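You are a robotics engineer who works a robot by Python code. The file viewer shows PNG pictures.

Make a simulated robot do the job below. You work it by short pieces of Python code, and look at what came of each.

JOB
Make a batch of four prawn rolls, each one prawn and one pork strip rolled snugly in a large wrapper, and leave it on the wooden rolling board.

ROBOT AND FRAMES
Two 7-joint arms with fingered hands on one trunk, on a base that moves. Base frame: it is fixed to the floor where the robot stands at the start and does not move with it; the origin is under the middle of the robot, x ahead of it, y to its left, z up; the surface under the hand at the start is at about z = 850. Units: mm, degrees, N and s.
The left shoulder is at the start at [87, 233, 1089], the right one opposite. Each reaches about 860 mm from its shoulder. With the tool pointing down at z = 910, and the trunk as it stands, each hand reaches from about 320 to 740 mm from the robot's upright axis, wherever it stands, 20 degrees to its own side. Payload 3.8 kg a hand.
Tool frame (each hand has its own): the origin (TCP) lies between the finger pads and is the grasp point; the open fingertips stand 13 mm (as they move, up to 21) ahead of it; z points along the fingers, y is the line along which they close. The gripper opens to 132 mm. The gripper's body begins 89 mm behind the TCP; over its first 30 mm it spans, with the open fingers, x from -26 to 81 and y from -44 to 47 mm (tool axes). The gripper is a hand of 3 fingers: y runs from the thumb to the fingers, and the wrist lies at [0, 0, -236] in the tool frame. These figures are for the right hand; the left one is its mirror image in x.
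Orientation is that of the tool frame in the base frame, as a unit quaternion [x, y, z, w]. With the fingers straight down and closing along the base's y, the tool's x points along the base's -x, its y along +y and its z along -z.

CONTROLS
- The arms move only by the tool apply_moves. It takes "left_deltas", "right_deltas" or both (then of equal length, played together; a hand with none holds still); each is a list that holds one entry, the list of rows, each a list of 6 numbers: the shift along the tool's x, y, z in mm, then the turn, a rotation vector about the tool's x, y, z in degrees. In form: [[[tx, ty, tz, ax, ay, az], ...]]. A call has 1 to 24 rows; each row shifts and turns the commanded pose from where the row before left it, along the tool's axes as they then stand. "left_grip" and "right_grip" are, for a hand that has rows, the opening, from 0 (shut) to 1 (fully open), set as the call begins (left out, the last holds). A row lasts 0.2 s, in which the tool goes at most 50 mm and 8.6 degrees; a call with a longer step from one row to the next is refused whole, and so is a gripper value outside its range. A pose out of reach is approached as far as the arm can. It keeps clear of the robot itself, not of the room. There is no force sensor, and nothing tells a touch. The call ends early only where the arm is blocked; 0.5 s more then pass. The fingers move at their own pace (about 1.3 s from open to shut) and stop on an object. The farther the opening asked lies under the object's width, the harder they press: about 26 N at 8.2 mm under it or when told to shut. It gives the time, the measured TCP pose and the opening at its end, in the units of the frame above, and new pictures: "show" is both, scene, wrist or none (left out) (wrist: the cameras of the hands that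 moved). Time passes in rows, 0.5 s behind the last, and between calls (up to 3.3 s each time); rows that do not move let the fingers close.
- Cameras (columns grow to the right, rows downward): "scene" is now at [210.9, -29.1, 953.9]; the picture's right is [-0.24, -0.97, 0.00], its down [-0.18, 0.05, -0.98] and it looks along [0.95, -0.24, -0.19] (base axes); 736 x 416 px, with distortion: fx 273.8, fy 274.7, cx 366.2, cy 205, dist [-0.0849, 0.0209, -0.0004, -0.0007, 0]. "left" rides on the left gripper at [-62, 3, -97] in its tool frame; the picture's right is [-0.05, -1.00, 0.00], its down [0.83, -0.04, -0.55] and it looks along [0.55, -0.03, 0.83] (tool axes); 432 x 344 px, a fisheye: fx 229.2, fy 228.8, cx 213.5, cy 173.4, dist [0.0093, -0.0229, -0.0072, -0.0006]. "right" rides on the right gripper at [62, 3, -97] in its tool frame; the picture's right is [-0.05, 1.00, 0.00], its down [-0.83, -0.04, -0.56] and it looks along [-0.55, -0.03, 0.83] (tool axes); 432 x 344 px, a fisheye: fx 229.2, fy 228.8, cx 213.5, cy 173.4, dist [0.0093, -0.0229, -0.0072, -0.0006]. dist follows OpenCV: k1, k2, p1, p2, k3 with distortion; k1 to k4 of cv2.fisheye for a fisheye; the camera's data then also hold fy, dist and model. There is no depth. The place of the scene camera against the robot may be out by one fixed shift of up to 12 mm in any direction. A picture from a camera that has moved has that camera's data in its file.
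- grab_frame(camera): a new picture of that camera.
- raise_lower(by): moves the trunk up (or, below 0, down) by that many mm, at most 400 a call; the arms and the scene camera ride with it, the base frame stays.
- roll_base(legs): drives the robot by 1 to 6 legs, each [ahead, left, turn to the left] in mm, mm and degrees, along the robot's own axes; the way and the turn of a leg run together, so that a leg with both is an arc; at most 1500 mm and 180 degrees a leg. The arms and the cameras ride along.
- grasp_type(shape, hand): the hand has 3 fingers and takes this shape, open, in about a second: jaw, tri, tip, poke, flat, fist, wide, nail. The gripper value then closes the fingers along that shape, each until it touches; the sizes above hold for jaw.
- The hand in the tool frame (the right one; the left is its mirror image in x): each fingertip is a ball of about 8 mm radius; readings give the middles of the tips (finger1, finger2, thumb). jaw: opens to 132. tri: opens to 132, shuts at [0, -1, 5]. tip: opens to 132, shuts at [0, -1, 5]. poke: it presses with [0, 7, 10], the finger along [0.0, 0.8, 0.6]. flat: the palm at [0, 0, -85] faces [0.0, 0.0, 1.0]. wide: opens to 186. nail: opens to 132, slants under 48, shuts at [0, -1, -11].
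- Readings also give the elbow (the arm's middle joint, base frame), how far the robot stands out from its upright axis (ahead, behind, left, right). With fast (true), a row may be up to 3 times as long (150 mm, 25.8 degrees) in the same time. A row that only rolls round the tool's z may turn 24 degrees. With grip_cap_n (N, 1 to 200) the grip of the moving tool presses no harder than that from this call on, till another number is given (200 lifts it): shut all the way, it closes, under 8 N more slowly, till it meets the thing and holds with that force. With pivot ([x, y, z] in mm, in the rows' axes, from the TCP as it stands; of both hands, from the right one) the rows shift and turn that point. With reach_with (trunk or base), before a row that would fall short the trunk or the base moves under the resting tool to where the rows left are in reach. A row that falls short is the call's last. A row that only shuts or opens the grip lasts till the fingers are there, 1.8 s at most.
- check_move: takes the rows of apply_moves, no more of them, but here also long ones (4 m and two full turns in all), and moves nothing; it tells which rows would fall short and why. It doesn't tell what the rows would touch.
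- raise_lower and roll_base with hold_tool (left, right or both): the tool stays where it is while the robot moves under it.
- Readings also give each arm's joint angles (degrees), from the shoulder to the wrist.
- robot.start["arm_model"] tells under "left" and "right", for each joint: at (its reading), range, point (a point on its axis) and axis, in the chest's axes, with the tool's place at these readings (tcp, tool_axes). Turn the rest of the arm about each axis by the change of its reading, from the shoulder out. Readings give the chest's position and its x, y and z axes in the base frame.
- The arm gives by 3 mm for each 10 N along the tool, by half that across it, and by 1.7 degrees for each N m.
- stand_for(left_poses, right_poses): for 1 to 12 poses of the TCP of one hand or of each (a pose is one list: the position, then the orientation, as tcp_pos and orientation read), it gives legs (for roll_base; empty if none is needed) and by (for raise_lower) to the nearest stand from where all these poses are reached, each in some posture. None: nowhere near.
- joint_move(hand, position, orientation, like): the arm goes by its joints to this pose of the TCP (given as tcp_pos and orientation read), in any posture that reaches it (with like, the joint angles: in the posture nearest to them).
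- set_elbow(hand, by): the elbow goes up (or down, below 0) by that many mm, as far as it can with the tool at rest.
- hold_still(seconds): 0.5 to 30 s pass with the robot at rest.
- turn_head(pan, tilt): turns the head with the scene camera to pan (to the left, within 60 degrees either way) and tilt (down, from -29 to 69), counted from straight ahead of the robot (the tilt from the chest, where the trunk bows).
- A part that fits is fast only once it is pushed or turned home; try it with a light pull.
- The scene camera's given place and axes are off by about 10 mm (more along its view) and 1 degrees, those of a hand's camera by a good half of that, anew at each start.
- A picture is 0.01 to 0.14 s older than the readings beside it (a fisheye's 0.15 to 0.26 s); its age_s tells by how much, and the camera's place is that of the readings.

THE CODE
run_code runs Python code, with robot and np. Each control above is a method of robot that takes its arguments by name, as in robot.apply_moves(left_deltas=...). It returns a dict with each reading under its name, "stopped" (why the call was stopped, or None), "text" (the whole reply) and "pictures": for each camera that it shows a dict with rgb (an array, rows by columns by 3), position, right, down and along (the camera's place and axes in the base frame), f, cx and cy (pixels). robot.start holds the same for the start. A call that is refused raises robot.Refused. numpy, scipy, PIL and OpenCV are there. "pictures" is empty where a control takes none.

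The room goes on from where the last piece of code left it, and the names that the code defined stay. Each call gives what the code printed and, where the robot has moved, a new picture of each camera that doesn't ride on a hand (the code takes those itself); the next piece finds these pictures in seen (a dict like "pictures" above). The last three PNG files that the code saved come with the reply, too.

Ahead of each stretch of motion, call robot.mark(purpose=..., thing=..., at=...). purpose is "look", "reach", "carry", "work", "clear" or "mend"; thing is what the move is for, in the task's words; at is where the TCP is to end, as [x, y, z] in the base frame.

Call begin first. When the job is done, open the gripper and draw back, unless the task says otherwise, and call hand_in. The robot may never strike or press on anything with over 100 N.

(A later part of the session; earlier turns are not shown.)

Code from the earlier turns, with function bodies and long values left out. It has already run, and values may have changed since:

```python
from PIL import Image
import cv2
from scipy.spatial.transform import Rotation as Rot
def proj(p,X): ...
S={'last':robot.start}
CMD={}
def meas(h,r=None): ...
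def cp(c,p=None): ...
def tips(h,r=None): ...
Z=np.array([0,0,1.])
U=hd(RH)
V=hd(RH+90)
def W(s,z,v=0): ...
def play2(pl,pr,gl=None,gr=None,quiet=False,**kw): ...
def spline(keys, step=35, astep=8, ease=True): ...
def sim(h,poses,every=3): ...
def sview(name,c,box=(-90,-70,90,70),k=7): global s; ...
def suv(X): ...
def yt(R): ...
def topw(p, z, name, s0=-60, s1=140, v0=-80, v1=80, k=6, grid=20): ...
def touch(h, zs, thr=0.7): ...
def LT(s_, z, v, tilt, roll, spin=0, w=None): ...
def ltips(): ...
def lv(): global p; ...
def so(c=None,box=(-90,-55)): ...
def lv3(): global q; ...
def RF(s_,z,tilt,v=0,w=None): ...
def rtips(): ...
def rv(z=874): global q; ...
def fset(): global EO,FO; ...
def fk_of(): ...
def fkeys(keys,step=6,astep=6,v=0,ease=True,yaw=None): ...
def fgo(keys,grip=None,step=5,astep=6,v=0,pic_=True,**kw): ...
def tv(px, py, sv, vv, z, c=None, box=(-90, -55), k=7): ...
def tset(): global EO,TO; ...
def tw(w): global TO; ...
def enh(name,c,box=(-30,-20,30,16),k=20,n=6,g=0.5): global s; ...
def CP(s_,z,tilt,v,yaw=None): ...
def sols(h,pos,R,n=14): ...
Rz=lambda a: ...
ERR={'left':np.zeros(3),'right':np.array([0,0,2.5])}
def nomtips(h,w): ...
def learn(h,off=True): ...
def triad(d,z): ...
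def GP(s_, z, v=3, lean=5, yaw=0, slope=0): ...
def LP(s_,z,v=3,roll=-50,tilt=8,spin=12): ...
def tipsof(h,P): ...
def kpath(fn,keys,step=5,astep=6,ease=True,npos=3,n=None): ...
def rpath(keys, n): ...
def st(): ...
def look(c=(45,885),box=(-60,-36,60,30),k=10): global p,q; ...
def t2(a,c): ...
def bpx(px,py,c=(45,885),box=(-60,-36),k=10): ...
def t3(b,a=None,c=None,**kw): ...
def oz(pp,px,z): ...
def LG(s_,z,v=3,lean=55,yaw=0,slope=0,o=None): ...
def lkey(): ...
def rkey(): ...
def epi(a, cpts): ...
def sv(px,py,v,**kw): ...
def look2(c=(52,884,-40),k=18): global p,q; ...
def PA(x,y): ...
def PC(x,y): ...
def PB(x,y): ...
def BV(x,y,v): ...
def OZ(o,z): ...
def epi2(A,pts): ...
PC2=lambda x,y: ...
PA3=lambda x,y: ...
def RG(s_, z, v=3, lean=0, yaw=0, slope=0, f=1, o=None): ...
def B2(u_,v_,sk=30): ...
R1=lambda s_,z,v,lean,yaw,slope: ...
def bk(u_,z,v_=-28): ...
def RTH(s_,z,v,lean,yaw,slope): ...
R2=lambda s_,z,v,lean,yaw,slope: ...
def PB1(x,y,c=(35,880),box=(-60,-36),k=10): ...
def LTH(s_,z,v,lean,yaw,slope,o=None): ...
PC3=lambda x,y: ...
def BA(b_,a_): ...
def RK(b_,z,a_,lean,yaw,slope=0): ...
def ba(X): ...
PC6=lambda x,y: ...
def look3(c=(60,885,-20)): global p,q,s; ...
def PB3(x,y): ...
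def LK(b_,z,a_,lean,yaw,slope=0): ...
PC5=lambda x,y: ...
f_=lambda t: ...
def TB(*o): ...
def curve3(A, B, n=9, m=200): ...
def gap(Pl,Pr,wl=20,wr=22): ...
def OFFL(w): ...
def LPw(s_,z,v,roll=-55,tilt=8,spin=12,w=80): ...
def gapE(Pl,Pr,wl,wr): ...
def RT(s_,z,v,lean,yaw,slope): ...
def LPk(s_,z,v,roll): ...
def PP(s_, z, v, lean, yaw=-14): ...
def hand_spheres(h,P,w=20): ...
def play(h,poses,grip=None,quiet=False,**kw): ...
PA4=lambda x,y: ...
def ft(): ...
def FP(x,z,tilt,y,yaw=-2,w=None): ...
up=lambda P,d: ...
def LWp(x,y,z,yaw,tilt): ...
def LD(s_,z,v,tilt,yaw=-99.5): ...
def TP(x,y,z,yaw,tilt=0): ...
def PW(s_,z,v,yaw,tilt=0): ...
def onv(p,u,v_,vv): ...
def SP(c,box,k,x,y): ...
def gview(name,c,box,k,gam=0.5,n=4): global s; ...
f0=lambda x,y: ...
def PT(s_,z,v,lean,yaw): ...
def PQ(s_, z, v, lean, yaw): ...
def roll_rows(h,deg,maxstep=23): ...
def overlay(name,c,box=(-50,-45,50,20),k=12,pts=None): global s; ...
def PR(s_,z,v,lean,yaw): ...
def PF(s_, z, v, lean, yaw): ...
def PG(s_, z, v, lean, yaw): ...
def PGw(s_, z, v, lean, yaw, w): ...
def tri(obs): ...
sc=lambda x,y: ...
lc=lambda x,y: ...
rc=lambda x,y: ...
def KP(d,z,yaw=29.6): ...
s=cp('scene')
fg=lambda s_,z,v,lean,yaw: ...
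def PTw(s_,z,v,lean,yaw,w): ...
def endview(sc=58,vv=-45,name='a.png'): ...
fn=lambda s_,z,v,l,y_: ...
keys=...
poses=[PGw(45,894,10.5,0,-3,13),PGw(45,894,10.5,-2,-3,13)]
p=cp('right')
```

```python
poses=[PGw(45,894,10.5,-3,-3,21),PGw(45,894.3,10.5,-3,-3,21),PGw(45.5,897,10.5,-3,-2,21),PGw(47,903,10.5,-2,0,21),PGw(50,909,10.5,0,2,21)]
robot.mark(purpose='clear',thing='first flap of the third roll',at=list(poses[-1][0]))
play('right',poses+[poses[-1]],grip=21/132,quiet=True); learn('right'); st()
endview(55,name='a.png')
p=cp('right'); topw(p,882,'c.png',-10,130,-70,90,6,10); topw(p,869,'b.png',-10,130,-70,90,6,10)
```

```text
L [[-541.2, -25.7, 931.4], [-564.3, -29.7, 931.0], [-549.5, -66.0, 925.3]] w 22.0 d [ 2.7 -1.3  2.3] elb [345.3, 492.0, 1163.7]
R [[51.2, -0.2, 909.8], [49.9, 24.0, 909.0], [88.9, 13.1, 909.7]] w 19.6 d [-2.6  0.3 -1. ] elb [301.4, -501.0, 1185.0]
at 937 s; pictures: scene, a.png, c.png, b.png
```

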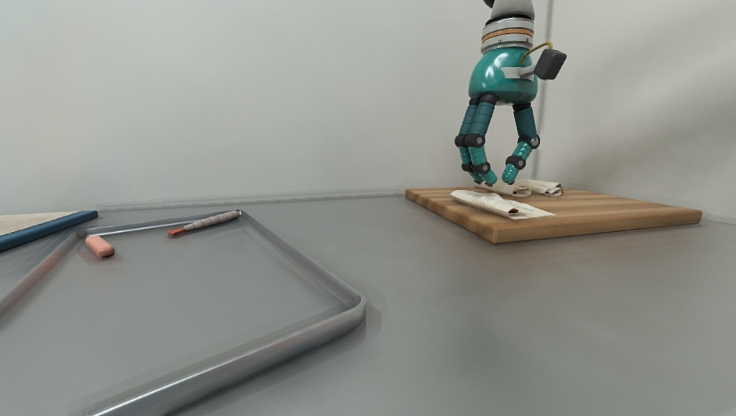

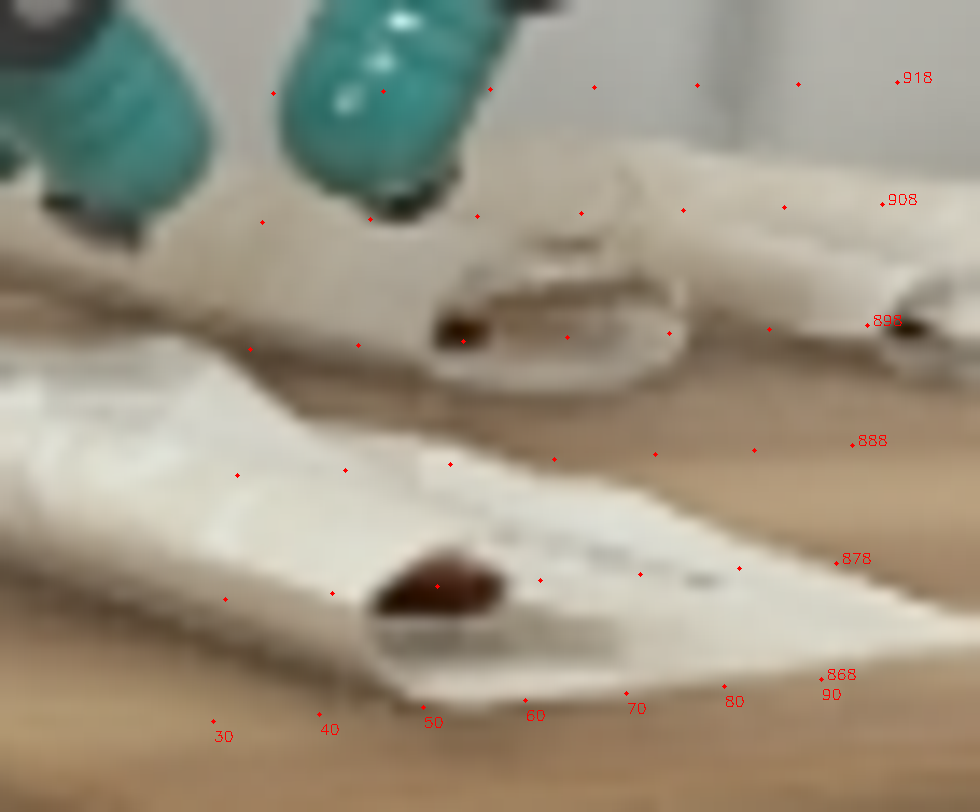

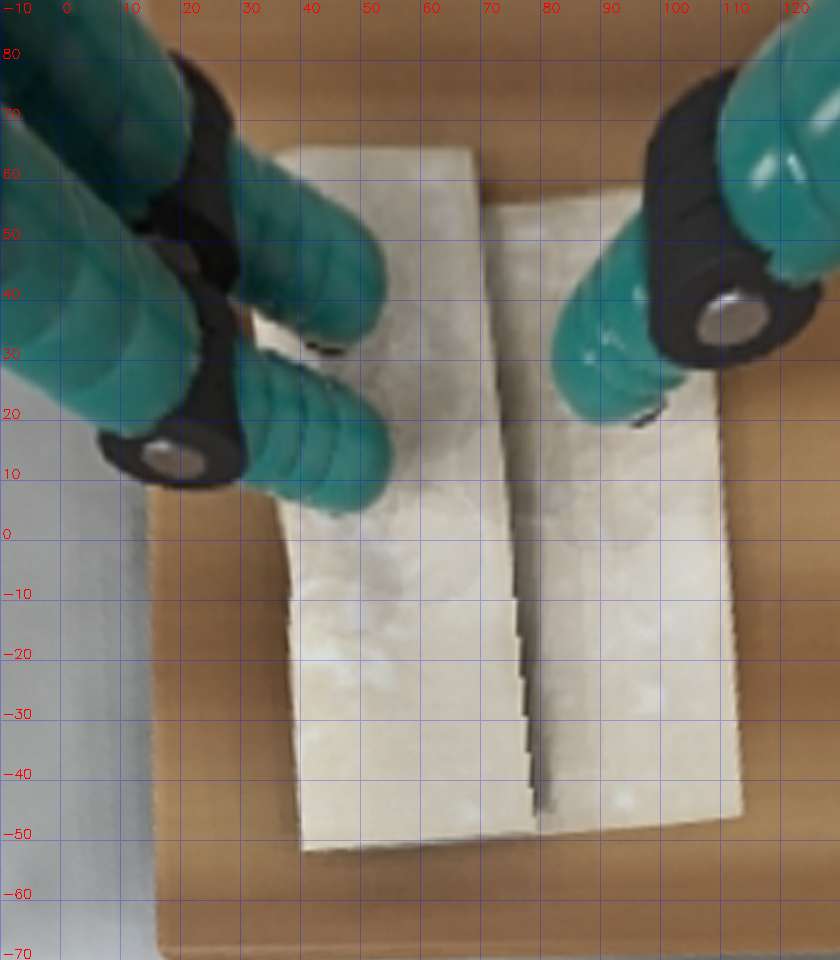

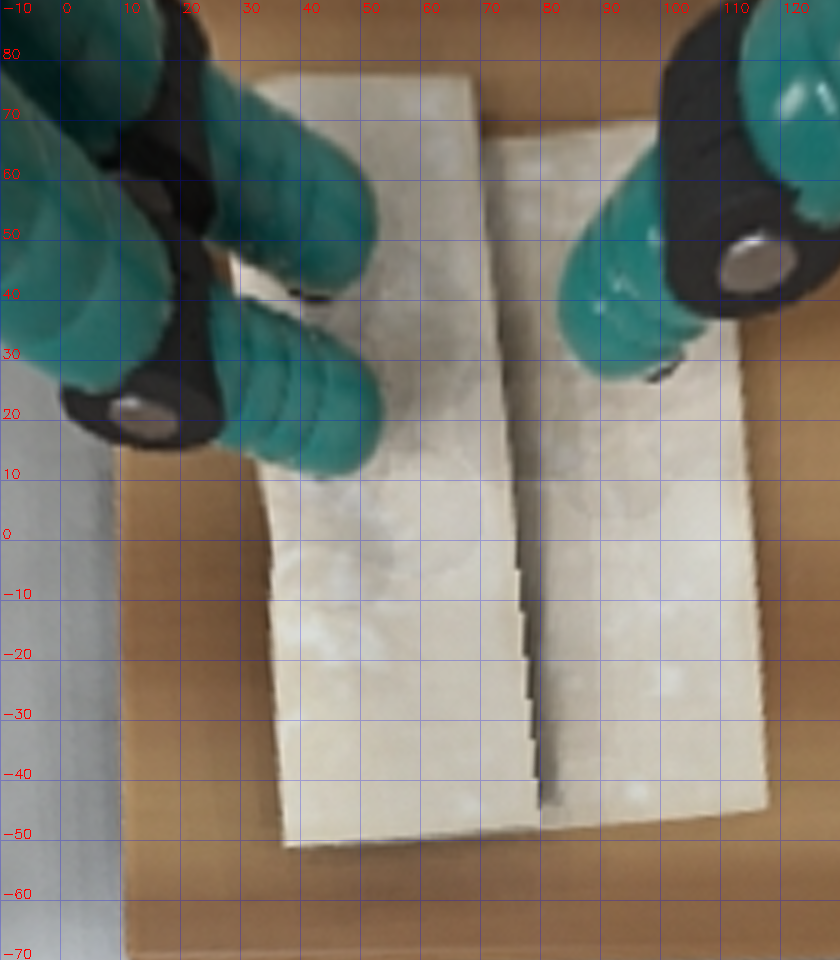

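```python
robot.mark(purpose='reach',thing='third roll (half made)',at=list(PF(76,881,8,2,4.5)[0]))
play('right',roll_rows('right',178),grip=36/132,quiet=True); learn('right')
cur=np.array([suv(x) for x in tips('right')]); F=(cur[0]+cur[1])/2; print(F)
poses=kpath(PF,[(F[0],F[2],F[1],0,4),(82,905,9,1.5,4.5),(76.5,896,8.5,2,4.5)],step=10)
play('right',poses+[poses[-1]],quiet=True); learn('right'); st()
p=cp('right'); topw(p,882,'c.png',0,140,-70,90,6,10)
sview('a.png',W(55,878,10),(-70,-60,70,50),7)
```

```text
[ 94.4  13.5 908.6]
L [[-541.2, -25.6, 931.3], [-564.3, -29.6, 930.9], [-549.5, -65.9, 925.2]] w 22.0 d [ 2.6 -1.3  2.4] elb [347.4, 492.4, 1164.4]
R [[77.3, 19.3, 898.2], [78.7, -5.1, 898.0], [25.0, 3.0, 897.8]] w 35.2 d [-0.7  1.3 -3.1] elb [315.0, -484.8, 1202.5]
at 940 s; pictures: scene, c.png, a.png
```

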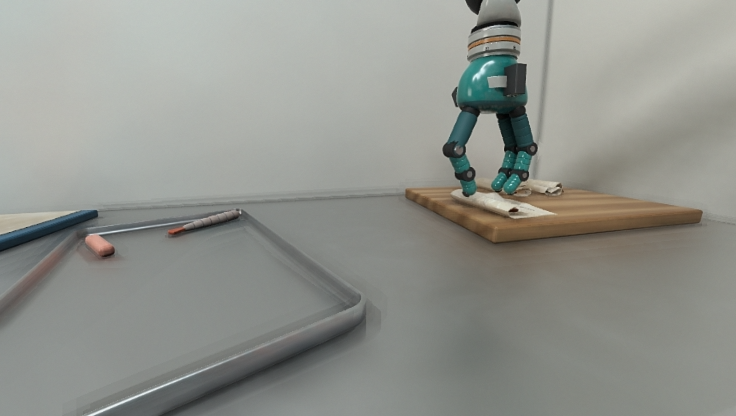

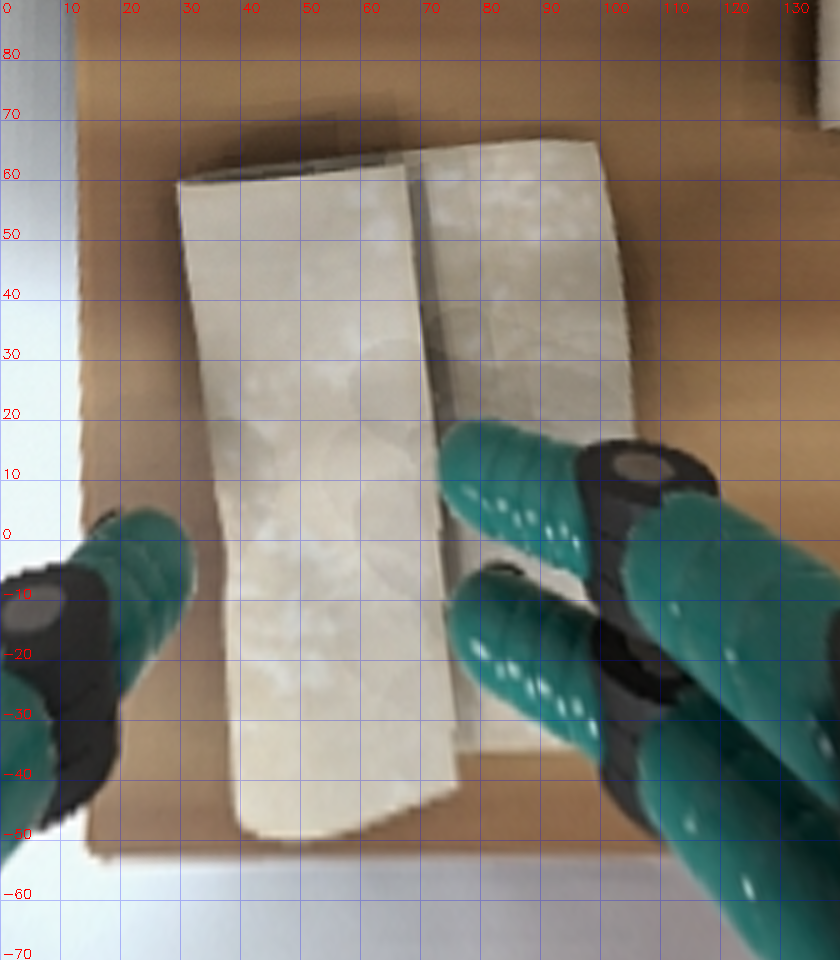

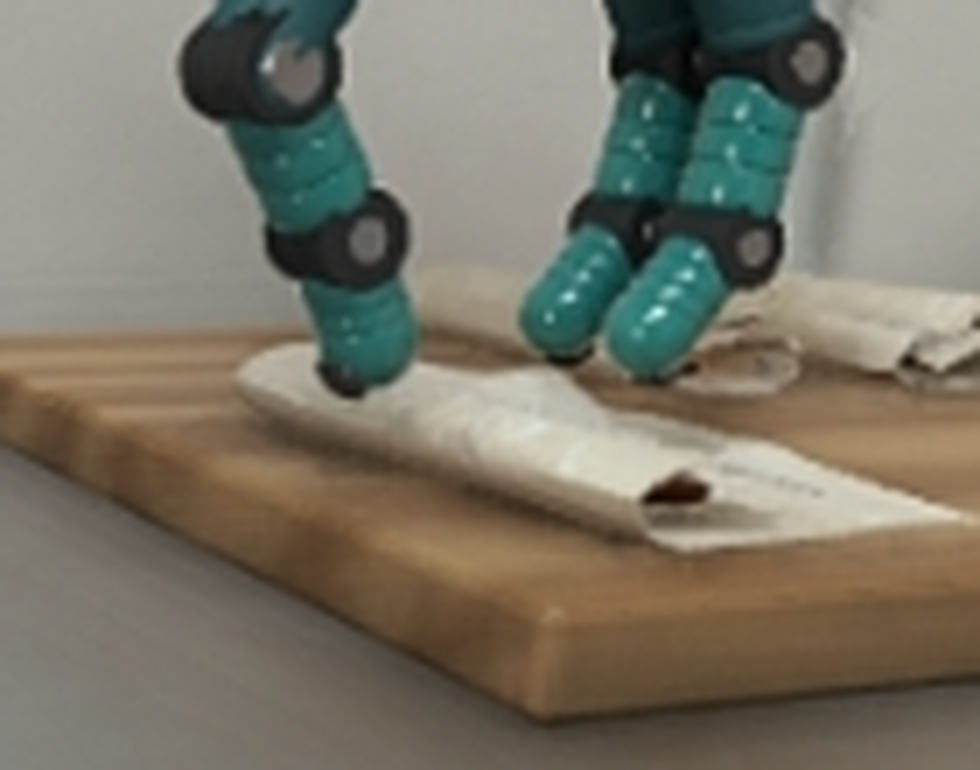

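```python
poses=kpath(PF,[(78,898,7,2,4.5),(75.3,891,8,2,4.5),(74.8,881.5,8,2,4.5)],step=5)
play('right',poses,quiet=True); st()
p0,R0=CMD['right']
poses=[(p0+U*a+Z*b,R0) for a,b in [(1.8,0),(3.5,0),(4,0),(4,0)]]
play('right',poses,grip=22/132,grip_cap_n=2.5,quiet=True); st()
sview('a.png',W(55,878,10),(-70,-60,70,50),7)
p=cp('right'); topw(p,882,'c.png',0,140,-70,90,6,10)
print(suv(CMD['right'][0]), suv(meas('right')[0]), S['last']["right joints allow a turn about the tool's z of"])
```

```text
L [[-541.2, -25.7, 931.4], [-564.3, -29.7, 931.0], [-549.5, -66.0, 925.3]] w 22.0 d [ 2.7 -1.3  2.3] elb [347.4, 492.4, 1164.4]
R [[74.3, 20.6, 881.2], [75.7, -3.8, 880.9], [22.0, 4.3, 880.9]] w 35.5 d [-1.2  1.6 -2.7] elb [322.0, -484.7, 1199.3]
L [[-541.3, -25.8, 931.4], [-564.4, -29.7, 931.0], [-549.6, -66.0, 925.3]] w 22.0 d [ 2.7 -1.4  2.3] elb [347.4, 492.4, 1164.4]
R [[70.9, 20.3, 882.0], [72.2, -3.2, 881.4], [33.1, 5.7, 881.4]] w 23.9 d [-1.9  0.8 -3.2] elb [318.1, -488.6, 1197.1]
[ 51.4   5.1 882.8] [ 51.9   7.1 886. ] [40.0, -310.0]
at 942 s; pictures: scene, a.png, c.png
```

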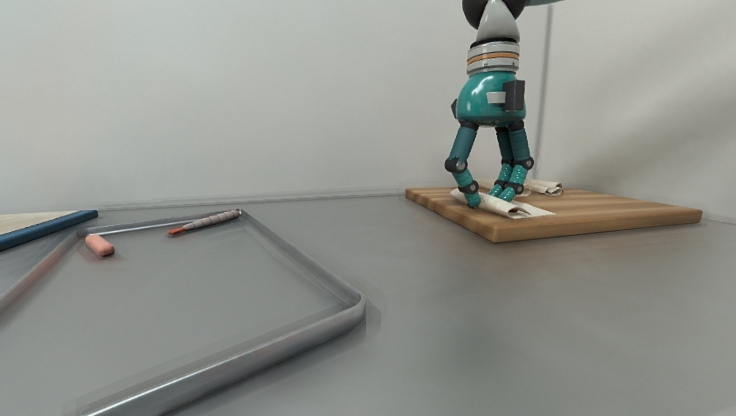

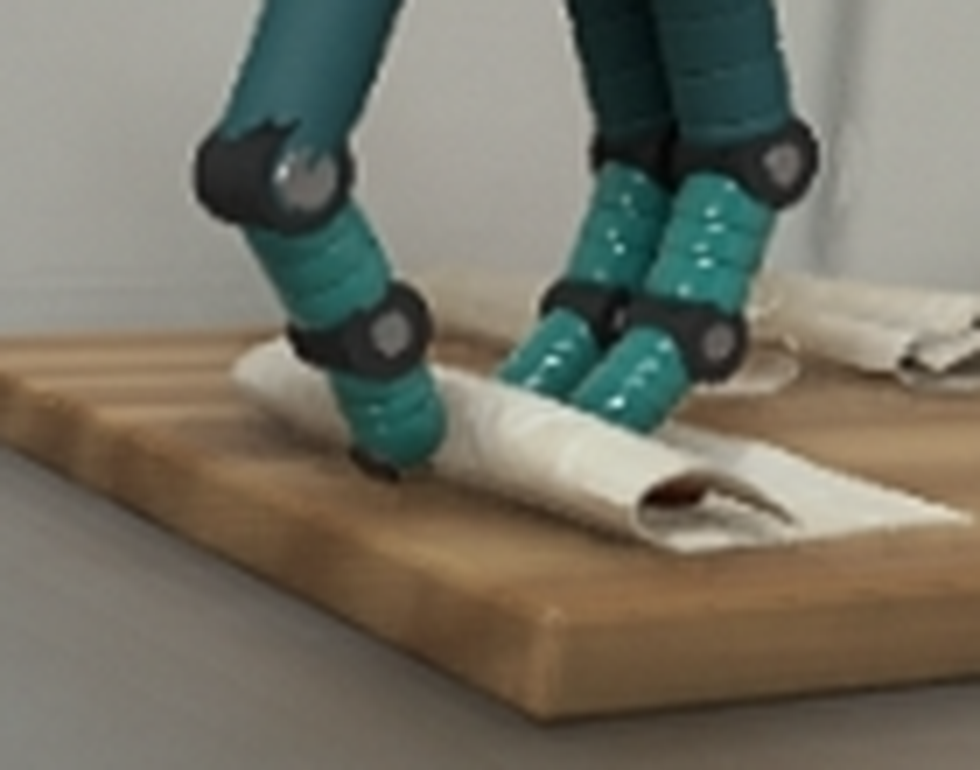

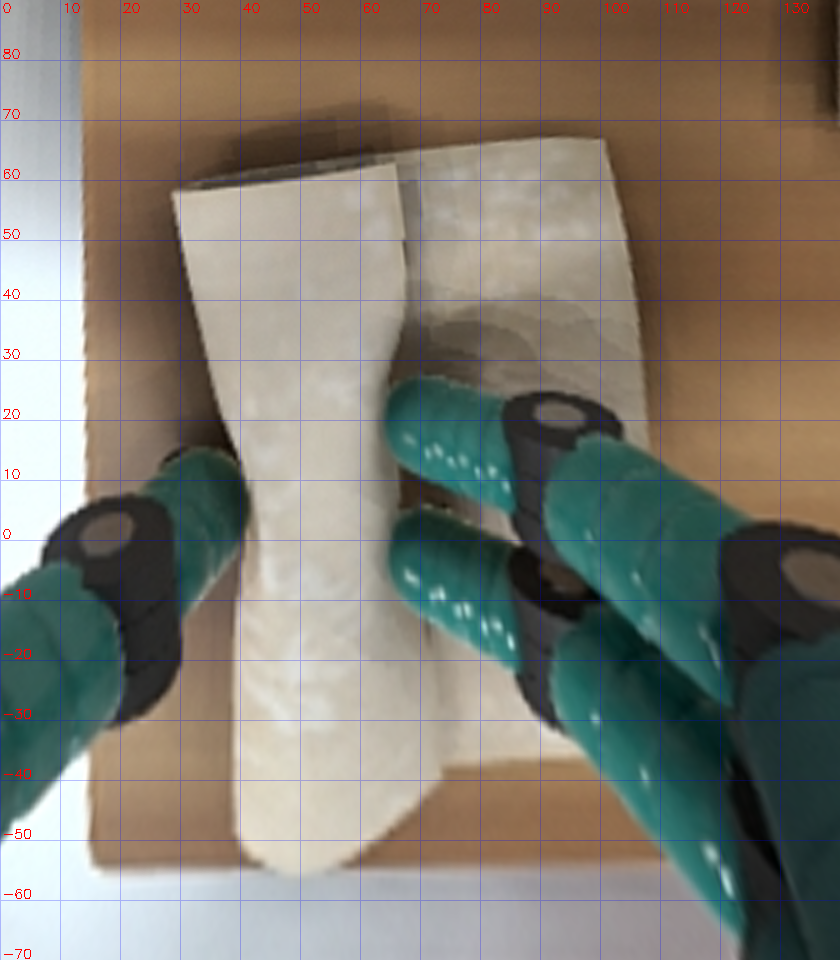

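```python
p0,R0=CMD['right']
robot.mark(purpose='work',thing='third roll (turn it round)',at=list(W(56,884,10)))
angs=[2,7,14,22,30]; sh=[1.5,6,11,15,17]
poses=[(p0+U*a+Z*min(1.8,0.7*(i+1))+V*(a/17*4),R0*Rot.from_rotvec([0,0,-np.radians(t)])) for i,(a,t) in enumerate(zip(sh,angs))]
pe=poses[-1][0]
for t in list(np.arange(43,190,13))+[196,202]:
    poses.append((pe,R0*Rot.from_rotvec([0,0,-np.radians(t)])))
print(len(poses))
play('right',poses,quiet=True); st()
sview('a.png',W(50,878,10),(-70,-60,70,50),7)
p=cp('right'); topw(p,870,'c.png',-30,110,-70,90,6,10)
```

```text
19
L [[-541.3, -25.9, 931.4], [-564.4, -29.8, 931.0], [-549.6, -66.1, 925.3]] w 22.0 d [ 2.8 -1.4  2.3] elb [347.4, 493.8, 1163.9]
R [[55.9, -9.8, 881.0], [45.9, 11.5, 880.2], [85.4, 18.0, 882.7]] w 23.1 d [-0.4 -0.1 -1.5] elb [309.4, -500.8, 1174.4]
at 946 s; pictures: scene, a.png, c.png
```

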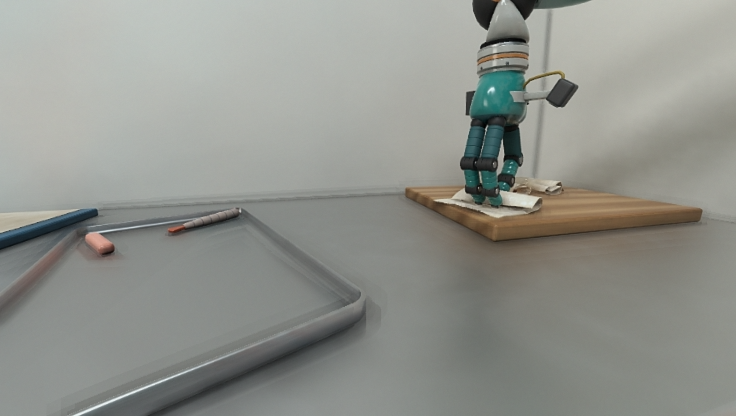

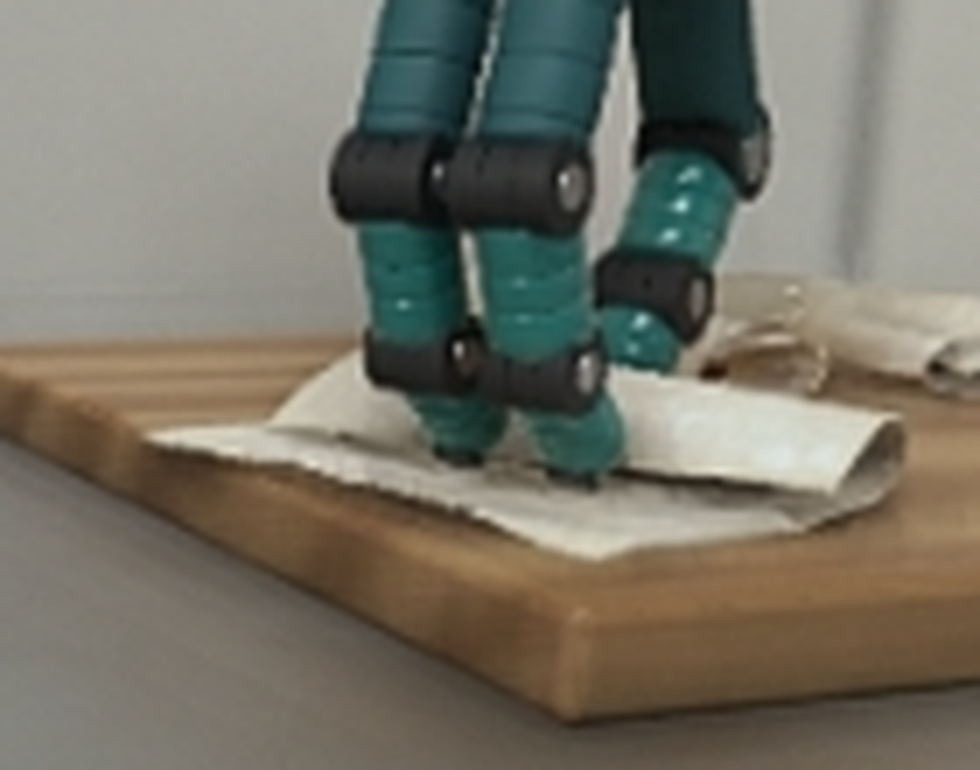

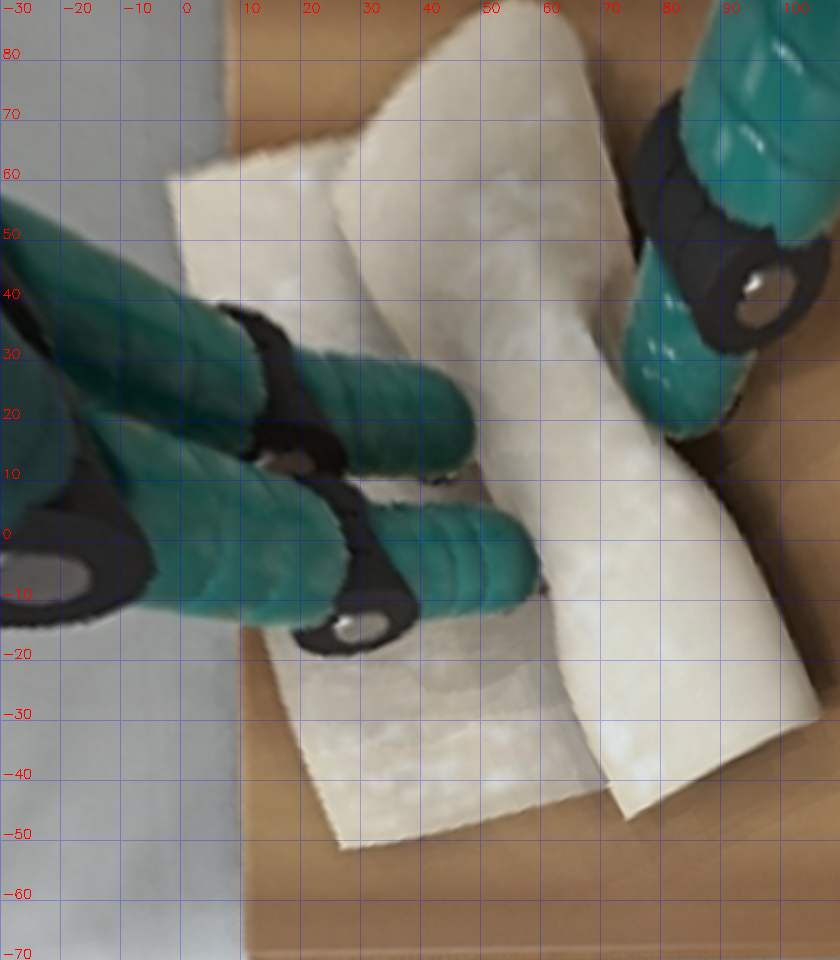

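```python
p0,R0=CMD['right']
poses=[(p0+U*a+Z*b+V*c,R0*Rot.from_rotvec([0,0,np.radians(t)])) for a,b,c,t in [(-1,0.5,0.3,3),(-4,1,1,8),(-8,1,2,13),(-12,1,3,17),(-15,0.7,3.5,20),(-16,0.3,4,21)]]
play('right',poses,quiet=True); st()
sview('a.png',W(50,878,10),(-70,-60,70,50),7)
p=cp('right'); topw(p,870,'c.png',-30,110,-70,90,6,10)
```

```text
L [[-541.3, -25.7, 931.3], [-564.4, -29.6, 930.9], [-549.6, -65.9, 925.2]] w 22.0 d [ 2.6 -1.4  2.4] elb [347.4, 493.8, 1163.9]
R [[36.0, -0.1, 882.9], [33.1, 24.0, 881.9], [72.2, 15.7, 884.3]] w 22.7 d [-0.7  0.9 -2.8] elb [320.6, -492.8, 1176.9]
at 948 s; pictures: scene, a.png, c.png
```

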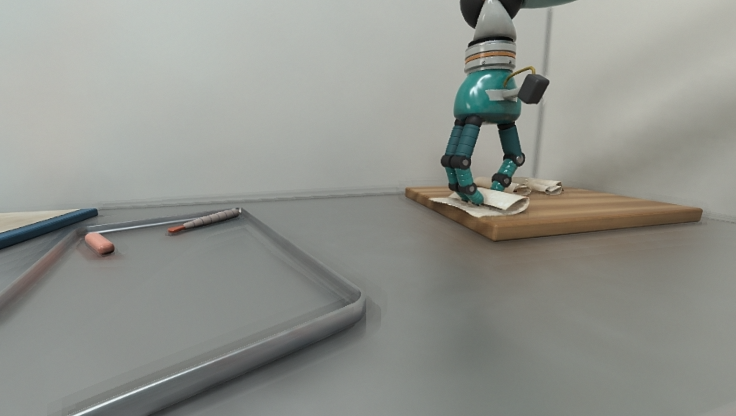

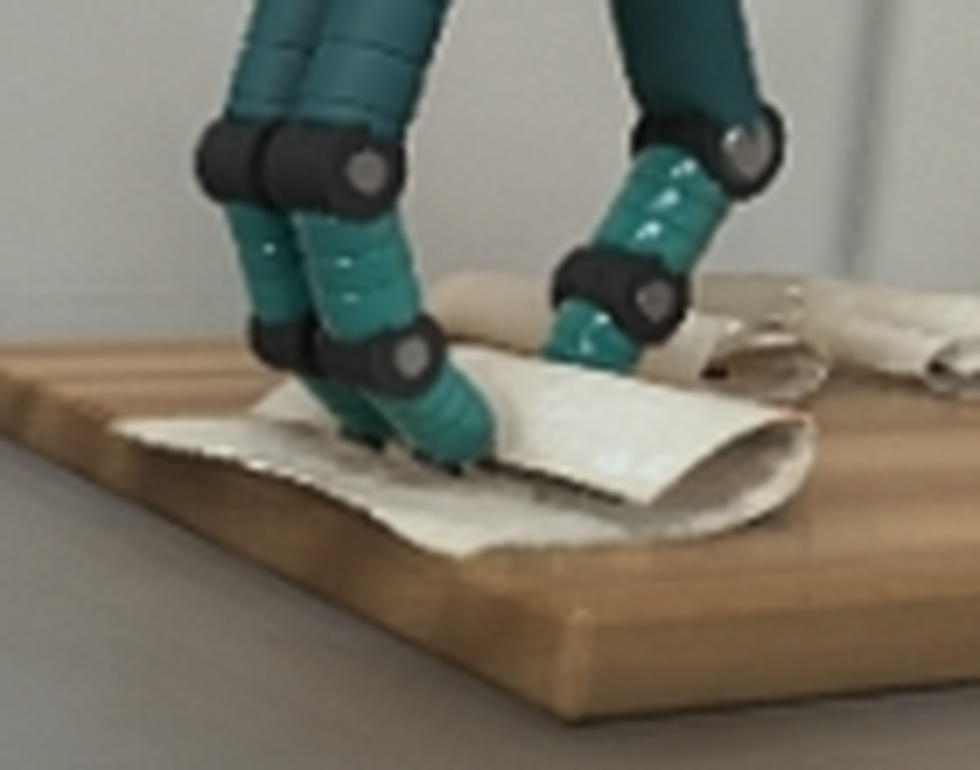

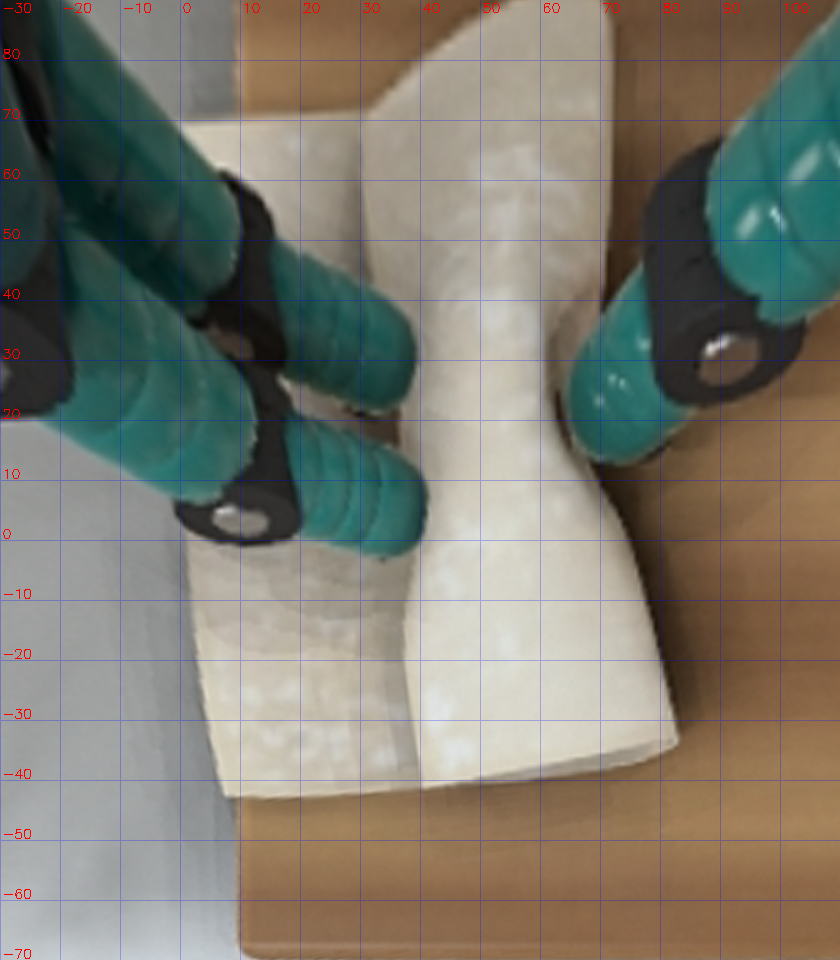

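```python
p0,R0=CMD['right']
poses=[(p0+U*a+Z*b,R0*Rot.from_rotvec([0,0,np.radians(t)])) for a,b,t in [(-1.5,0.3,1),(-4.5,0.3,3),(-6.5,0,4.5),(-6.5,-0.5,4.5)]]
play('right',poses,quiet=True)
p=cp('right'); topw(p,870,'b.png',-30,110,-70,90,6,10)
p0,R0=CMD['right']
robot.mark(purpose='clear',thing='third roll (half made)',at=list(p0+Z*22))
poses=[(p0+Z*b,R0) for b in (0,0.5,2,6,13,20,23)]
play('right',poses,grip=40/132,grip_cap_n=200,quiet=True); learn('right'); st()
sview('a.png',W(50,878,10),(-70,-60,70,50),7)
p=cp('right'); topw(p,870,'c.png',-30,110,-70,90,6,10)
```

```text
L [[-541.2, -25.7, 931.4], [-564.3, -29.7, 931.0], [-549.5, -66.0, 925.3]] w 22.0 d [ 2.7 -1.3  2.3] elb [347.4, 493.8, 1163.9]
R [[17.6, 2.1, 904.7], [18.5, 25.5, 904.6], [74.9, 14.5, 907.5]] w 40.2 d [-1.   0.4 -3.3] elb [319.5, -487.9, 1186.0]
at 951 s; pictures: scene, b.png, a.png, c.png
```

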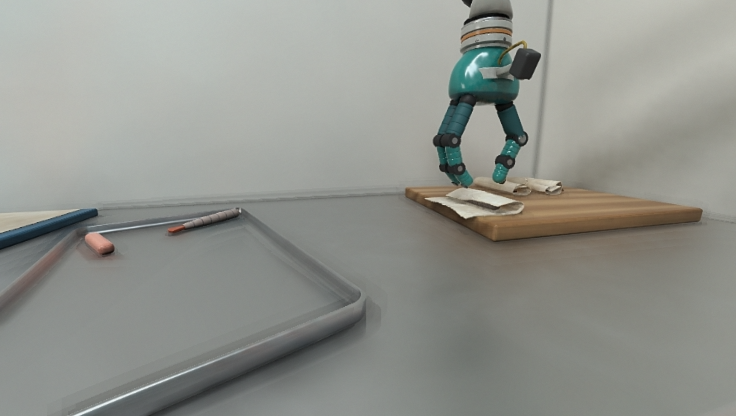

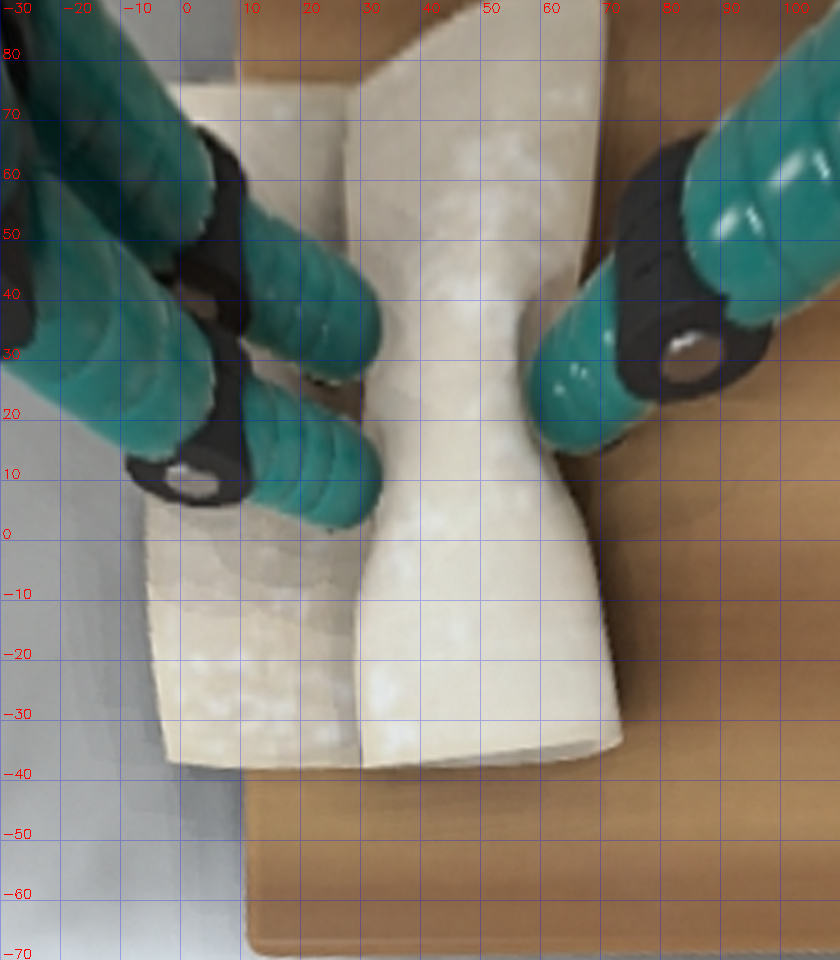

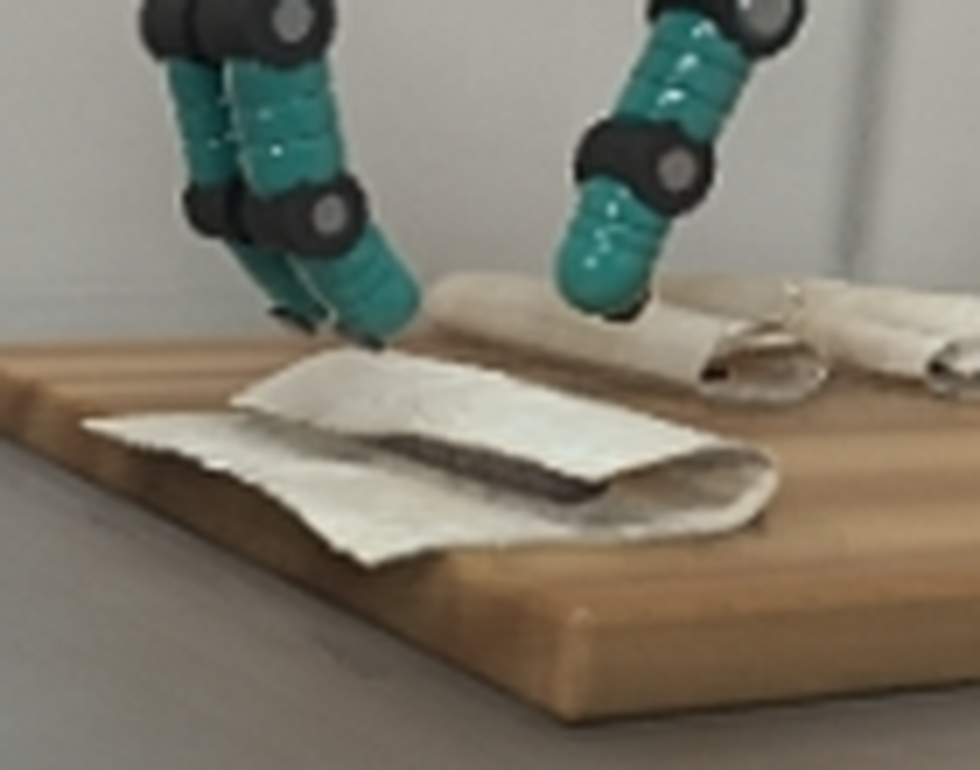

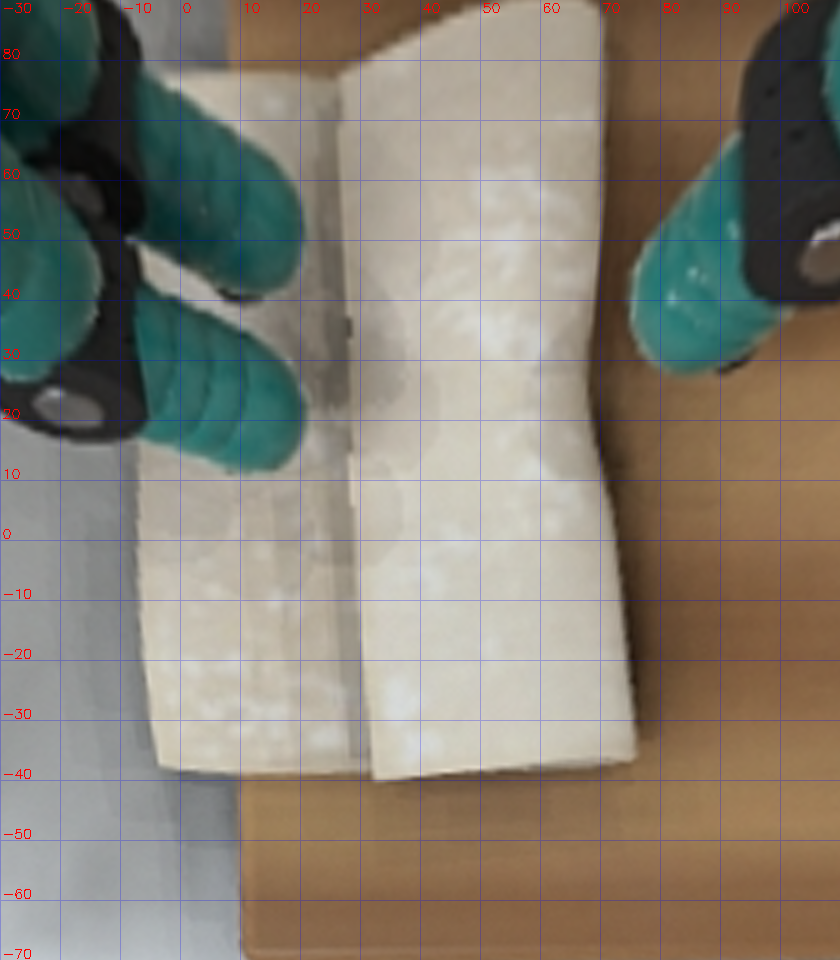

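```python
endview(50,-38,'a.png')
f=gview('b.png',W(35,876,10),(-45,-25,55,20),10,0.6)
uv0=proj(s,W(35,876,10))[0].astype(int); im=np.array(Image.open('b.png'))
for s_,col in ((30,(255,0,0)),(40,(0,160,0)),(50,(0,0,255))):
    for v_ in range(-30,71,10):
        q=((proj(s,W(s_,869.5,v_))[0]-uv0-np.array([-45,-25])+0.5)*10).astype(int); cv2.circle(im,tuple(int(i) for i in q),2,col,-1)
Image.fromarray(im).save('b.png')
topw(p,882,'c.png',-30,110,-70,90,6,10)
```

```text
at 951 s; pictures: a.png, b.png, c.png
```

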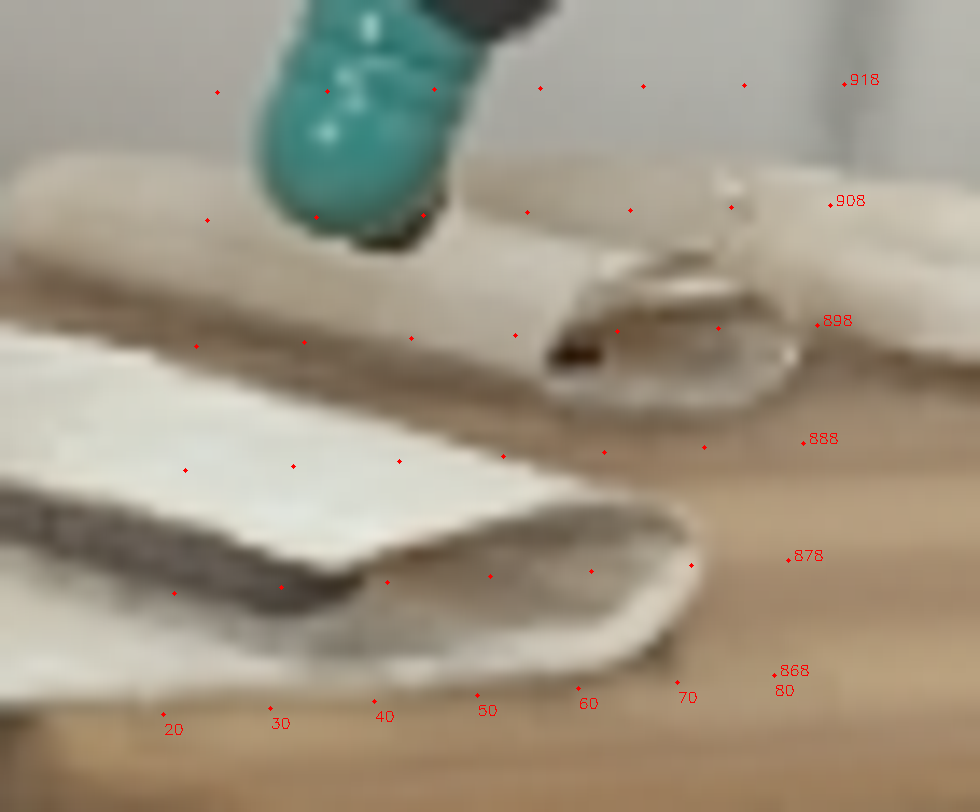

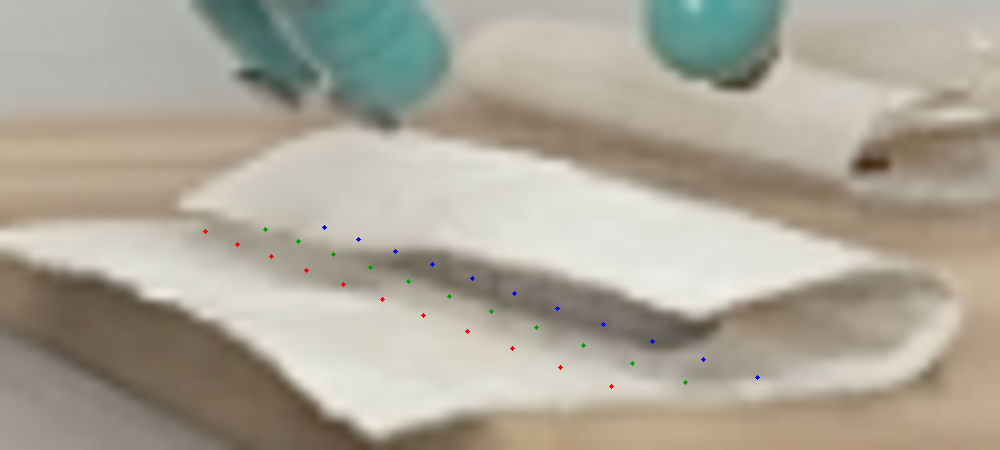

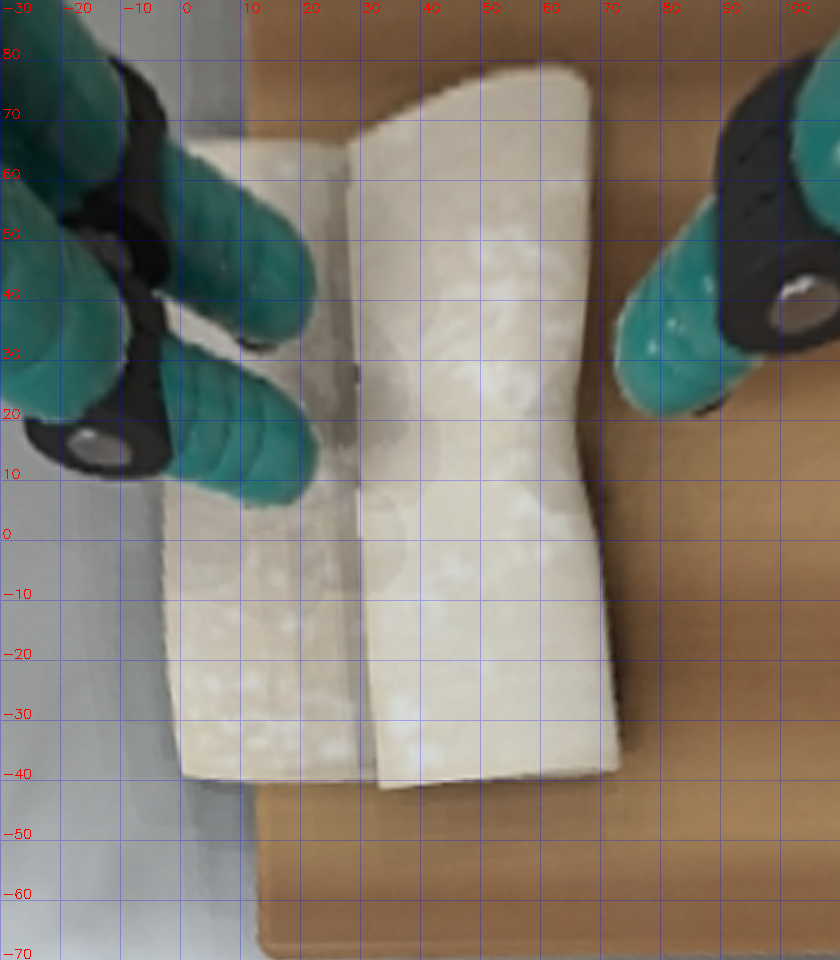

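```python
T,R=CMD['right']; y=R.apply([0,1,0]); yaw0=np.degrees(np.arctan2(y[1],y[0]))-80.5; lean0=np.degrees(np.arcsin(y[2])); print(yaw0,lean0)
F=suv(T-ERR['right']+R.apply([0,8.3+9.5,5])); print(F)
fn=lambda s_,z,v,l,y_: PGw(s_,z,v,l,y_,18)
keys=[(F[0],F[2],F[1],lean0,yaw0),(6,904,17,-14,1),(-15,893,19,-27,1),(-23,874,19.5,-32,1)]
poses=kpath(fn,keys,step=14,astep=6.5)
robot.mark(purpose='reach',thing='tail of the third wrapper',at=list(fn(-7,868.5,19.5,-30,1)[0]))
play('right',poses+[poses[-1]],grip=18/132,quiet=True); learn('right'); st()
sview('a.png',W(30,878,10),(-70,-60,70,50),7)
p=cp('right'); topw(p,872,'c.png',-40,100,-70,90,6,10)
```

```text
0.9978719031208385 -1.9962680852187527
[ 28.6  13.9 905.1]
L [[-541.1, -25.7, 931.3], [-564.2, -29.7, 930.9], [-549.4, -66.0, 925.2]] w 22.0 d [ 2.7 -1.2  2.4] elb [347.4, 493.8, 1163.9]
R [[-23.9, 6.7, 873.8], [-23.8, 30.5, 873.3], [5.7, 19.1, 892.6]] w 17.7 d [-0.1 -0.4 -2.4] elb [423.5, -365.5, 1191.8]
at 953 s; pictures: scene, a.png, c.png
```

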